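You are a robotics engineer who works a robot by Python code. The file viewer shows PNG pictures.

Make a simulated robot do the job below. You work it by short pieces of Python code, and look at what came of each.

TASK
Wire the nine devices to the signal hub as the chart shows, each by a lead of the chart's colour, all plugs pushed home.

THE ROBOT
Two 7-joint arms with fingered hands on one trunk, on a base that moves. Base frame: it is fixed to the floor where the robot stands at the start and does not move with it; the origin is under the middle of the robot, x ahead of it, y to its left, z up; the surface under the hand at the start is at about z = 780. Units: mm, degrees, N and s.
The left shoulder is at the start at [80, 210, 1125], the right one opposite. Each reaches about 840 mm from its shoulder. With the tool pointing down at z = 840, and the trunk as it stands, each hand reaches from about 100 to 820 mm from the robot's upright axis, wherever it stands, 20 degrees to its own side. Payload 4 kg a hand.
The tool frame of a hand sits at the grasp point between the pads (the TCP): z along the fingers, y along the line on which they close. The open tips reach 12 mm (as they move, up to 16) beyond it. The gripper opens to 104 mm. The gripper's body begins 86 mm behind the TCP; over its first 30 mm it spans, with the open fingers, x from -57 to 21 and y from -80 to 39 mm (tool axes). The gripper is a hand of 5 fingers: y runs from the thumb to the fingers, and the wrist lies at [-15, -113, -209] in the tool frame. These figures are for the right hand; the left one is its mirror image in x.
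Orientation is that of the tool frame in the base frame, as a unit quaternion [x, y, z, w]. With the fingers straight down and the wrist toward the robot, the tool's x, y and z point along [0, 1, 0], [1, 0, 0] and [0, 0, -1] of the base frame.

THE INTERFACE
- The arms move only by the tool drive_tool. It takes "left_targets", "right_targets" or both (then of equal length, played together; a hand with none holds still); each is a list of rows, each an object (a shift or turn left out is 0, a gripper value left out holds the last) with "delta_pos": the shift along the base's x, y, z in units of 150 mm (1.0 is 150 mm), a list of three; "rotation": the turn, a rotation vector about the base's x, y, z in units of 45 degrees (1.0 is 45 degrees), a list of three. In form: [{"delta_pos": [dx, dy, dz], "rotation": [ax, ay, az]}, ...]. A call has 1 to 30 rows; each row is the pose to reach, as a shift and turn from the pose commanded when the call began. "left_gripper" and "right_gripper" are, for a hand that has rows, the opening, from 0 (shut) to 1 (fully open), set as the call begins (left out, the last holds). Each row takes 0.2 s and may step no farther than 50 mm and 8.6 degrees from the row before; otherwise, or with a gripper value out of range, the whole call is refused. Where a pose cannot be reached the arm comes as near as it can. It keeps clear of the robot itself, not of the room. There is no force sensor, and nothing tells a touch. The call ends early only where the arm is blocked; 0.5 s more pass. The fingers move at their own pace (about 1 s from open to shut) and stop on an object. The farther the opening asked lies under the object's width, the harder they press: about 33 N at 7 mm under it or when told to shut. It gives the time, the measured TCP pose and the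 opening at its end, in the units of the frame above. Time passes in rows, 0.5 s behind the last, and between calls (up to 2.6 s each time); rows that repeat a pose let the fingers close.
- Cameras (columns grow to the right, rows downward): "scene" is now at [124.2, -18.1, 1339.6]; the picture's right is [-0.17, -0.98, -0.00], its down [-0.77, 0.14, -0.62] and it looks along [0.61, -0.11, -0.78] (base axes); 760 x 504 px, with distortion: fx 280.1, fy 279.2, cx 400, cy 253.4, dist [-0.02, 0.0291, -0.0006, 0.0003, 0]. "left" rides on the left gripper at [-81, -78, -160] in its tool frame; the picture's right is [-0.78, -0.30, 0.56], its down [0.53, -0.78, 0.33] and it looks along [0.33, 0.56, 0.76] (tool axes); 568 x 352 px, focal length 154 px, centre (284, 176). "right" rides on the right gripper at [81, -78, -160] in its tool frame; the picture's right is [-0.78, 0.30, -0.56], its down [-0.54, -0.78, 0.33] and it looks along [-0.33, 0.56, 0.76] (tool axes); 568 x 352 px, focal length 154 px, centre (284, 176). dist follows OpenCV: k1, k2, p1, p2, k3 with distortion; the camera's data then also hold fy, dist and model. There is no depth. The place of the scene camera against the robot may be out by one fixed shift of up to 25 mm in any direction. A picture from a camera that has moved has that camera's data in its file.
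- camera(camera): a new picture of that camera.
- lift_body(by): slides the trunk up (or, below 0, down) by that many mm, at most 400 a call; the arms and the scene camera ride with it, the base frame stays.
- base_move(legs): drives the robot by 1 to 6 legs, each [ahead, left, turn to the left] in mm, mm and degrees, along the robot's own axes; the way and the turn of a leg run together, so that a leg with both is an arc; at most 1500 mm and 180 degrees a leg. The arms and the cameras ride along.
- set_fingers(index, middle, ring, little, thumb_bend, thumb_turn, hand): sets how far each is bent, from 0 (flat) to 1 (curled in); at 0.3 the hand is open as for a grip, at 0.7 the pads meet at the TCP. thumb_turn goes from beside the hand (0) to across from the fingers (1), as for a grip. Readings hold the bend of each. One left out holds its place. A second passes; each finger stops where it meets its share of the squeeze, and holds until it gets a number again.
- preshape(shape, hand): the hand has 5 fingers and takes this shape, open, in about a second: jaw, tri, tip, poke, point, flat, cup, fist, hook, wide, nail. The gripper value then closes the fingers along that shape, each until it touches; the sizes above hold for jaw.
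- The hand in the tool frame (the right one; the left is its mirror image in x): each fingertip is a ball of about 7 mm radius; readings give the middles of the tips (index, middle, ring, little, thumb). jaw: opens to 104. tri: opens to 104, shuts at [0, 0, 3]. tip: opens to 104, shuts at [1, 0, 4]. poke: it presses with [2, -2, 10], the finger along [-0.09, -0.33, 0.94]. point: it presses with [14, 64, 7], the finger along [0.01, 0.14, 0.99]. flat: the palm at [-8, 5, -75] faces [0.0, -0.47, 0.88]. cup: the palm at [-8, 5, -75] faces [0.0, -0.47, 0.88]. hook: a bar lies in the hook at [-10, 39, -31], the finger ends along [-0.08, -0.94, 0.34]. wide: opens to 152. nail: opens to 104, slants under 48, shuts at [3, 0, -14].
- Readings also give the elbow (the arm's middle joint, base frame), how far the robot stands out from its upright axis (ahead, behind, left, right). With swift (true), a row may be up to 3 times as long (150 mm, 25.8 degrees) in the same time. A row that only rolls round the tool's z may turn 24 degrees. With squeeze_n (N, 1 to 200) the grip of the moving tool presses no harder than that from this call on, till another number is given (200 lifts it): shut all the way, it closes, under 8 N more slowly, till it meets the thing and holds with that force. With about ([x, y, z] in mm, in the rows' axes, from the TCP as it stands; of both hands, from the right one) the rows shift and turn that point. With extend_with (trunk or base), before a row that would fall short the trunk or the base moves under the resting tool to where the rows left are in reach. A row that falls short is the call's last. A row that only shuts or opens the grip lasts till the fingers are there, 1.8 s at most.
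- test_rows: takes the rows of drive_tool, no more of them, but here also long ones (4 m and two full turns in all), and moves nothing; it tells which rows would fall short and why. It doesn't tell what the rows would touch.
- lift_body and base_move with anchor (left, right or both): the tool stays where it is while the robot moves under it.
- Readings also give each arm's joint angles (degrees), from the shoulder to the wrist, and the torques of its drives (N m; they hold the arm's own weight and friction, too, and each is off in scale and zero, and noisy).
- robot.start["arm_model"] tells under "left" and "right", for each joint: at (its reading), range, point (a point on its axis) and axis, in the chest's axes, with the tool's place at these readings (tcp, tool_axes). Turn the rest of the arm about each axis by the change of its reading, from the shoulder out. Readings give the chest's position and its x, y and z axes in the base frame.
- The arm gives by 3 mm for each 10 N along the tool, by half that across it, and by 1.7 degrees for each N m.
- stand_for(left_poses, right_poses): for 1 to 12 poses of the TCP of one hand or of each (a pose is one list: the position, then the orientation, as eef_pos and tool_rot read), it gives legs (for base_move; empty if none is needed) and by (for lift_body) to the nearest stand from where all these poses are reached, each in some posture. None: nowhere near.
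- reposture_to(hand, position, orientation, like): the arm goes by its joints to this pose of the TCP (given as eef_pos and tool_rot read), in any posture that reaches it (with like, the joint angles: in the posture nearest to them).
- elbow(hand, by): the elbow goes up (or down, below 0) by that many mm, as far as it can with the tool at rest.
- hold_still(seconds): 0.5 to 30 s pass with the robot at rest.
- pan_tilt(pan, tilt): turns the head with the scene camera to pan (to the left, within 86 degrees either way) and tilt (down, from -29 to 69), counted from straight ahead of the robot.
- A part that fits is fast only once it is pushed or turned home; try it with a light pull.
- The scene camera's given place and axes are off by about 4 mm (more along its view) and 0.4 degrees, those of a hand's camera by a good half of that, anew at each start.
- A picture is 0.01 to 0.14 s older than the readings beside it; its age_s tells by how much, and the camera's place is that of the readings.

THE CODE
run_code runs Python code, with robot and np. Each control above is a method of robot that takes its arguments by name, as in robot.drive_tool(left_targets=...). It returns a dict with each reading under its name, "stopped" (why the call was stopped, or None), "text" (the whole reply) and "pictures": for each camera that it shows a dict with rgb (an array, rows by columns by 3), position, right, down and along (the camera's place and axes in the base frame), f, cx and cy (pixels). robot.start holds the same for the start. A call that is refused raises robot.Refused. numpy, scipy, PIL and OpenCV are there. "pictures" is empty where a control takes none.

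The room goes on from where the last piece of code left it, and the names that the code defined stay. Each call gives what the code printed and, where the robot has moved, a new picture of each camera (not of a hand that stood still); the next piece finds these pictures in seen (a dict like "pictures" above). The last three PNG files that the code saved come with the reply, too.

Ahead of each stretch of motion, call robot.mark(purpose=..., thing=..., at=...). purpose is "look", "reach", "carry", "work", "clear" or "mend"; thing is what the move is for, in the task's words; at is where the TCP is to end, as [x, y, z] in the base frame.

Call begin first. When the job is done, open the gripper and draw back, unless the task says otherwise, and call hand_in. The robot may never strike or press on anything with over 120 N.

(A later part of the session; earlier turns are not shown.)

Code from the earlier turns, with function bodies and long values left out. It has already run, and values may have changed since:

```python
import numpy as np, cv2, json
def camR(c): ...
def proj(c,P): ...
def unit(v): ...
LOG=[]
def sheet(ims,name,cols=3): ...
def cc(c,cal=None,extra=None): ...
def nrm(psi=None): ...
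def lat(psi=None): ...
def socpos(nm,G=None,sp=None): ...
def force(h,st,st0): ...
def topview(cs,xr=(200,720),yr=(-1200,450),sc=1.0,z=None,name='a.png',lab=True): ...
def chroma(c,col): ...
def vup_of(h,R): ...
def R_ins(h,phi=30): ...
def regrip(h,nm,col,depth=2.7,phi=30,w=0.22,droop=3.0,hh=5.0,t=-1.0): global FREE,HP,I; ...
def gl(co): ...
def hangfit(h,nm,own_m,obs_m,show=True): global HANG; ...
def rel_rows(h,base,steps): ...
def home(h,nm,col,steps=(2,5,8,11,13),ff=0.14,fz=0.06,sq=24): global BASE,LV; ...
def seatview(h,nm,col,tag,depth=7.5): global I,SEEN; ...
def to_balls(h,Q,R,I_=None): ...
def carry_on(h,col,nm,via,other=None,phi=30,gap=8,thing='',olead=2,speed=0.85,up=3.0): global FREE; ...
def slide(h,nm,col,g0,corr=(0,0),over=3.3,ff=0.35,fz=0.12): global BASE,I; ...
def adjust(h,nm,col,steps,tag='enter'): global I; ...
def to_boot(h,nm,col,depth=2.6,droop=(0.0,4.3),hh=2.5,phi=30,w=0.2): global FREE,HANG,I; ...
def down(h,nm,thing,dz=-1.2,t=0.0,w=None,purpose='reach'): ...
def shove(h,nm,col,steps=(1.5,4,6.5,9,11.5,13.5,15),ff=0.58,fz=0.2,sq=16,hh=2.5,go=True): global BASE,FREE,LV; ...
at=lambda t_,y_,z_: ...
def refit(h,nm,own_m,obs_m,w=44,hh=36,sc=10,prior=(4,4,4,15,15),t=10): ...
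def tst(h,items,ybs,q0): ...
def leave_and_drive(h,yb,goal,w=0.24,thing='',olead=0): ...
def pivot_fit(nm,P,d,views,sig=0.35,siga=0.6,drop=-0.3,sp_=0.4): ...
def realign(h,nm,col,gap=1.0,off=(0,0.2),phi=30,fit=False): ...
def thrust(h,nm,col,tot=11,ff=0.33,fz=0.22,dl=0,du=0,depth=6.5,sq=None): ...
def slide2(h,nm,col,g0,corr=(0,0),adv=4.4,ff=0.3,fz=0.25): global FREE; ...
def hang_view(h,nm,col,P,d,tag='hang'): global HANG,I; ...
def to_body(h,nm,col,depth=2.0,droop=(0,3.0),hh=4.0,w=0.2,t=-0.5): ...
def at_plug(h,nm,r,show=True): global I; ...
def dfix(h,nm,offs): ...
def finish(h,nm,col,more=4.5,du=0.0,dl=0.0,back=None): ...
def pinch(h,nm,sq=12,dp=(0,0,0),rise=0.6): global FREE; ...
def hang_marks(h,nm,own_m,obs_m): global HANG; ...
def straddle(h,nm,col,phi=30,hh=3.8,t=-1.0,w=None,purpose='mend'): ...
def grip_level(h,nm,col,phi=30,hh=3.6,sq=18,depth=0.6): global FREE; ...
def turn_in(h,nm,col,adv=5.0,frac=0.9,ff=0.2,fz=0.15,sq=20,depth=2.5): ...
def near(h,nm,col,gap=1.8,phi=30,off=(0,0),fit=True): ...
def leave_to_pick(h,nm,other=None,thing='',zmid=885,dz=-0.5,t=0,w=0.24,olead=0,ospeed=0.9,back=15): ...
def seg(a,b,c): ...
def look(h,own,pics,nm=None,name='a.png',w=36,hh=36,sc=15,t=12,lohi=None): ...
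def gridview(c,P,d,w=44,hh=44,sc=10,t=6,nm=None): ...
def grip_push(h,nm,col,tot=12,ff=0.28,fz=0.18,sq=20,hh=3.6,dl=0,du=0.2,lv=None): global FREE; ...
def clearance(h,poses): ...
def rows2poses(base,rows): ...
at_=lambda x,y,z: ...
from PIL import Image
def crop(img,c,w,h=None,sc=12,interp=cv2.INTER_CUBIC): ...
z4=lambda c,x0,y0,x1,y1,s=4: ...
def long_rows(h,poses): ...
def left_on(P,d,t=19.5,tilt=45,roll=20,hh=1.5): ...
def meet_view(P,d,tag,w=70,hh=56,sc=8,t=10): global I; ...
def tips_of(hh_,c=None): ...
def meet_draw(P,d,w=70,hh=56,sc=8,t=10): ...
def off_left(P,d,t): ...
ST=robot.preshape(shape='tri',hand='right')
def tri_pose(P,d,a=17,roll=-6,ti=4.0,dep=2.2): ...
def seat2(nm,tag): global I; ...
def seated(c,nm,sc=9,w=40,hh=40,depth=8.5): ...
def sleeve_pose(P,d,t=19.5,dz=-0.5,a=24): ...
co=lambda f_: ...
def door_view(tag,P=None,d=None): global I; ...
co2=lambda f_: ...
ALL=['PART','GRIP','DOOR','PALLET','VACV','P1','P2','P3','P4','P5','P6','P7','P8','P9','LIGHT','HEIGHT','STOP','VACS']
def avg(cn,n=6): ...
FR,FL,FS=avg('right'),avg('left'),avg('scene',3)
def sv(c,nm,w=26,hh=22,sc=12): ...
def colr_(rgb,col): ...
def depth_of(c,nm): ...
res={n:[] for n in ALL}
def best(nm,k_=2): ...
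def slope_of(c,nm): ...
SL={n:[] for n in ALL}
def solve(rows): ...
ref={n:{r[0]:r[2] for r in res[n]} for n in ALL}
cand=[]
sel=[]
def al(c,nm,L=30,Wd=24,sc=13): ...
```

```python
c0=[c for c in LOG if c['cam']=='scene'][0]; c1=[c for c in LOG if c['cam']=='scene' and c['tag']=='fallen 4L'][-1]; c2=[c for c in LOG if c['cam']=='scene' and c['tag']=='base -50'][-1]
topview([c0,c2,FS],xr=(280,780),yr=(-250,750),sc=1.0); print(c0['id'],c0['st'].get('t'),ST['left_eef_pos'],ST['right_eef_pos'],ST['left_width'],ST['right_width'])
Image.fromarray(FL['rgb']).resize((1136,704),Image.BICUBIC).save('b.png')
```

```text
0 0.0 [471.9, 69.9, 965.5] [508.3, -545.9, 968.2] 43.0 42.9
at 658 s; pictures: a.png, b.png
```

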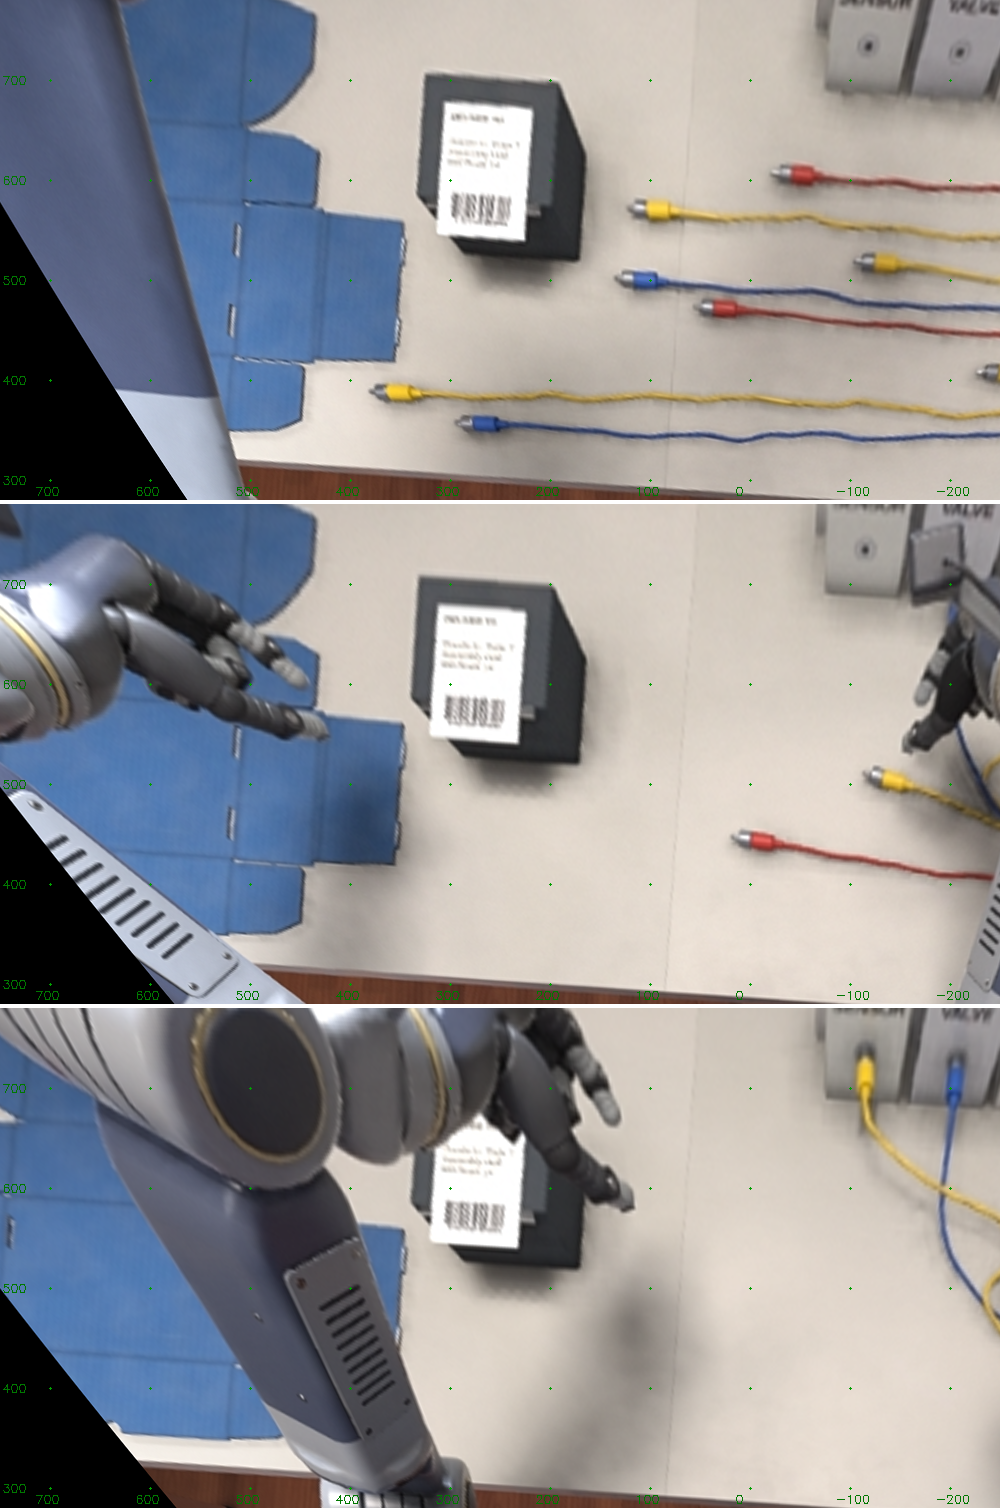

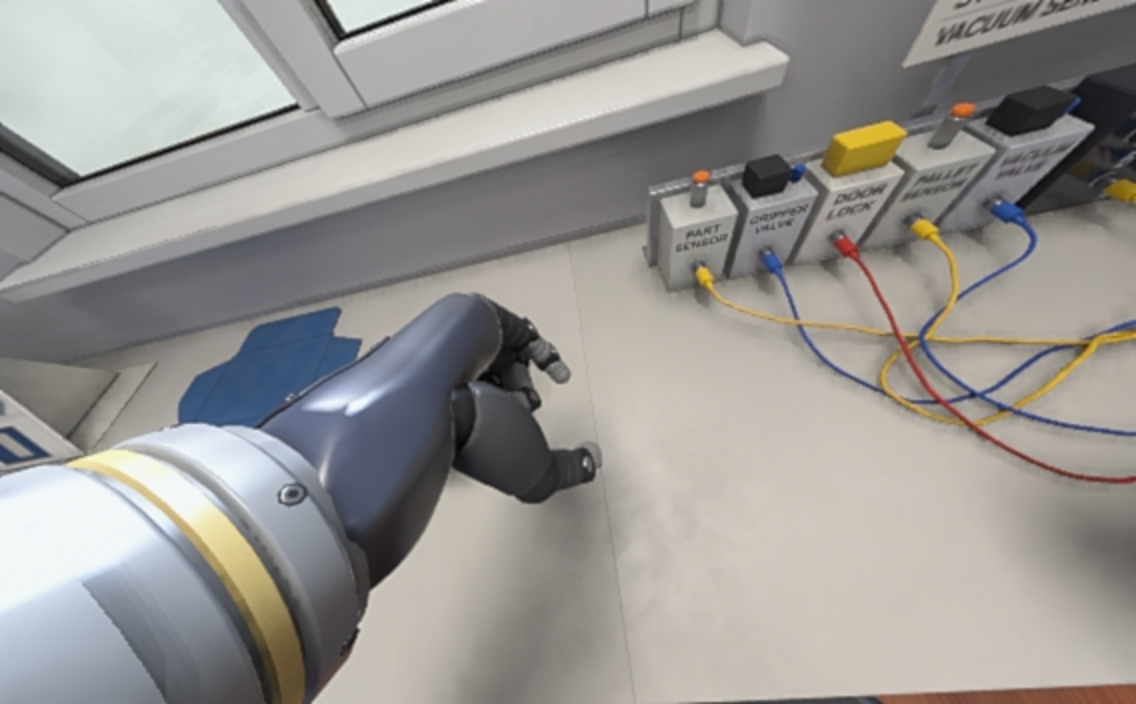

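Request:
hand_in()

```text
Handed in.
```

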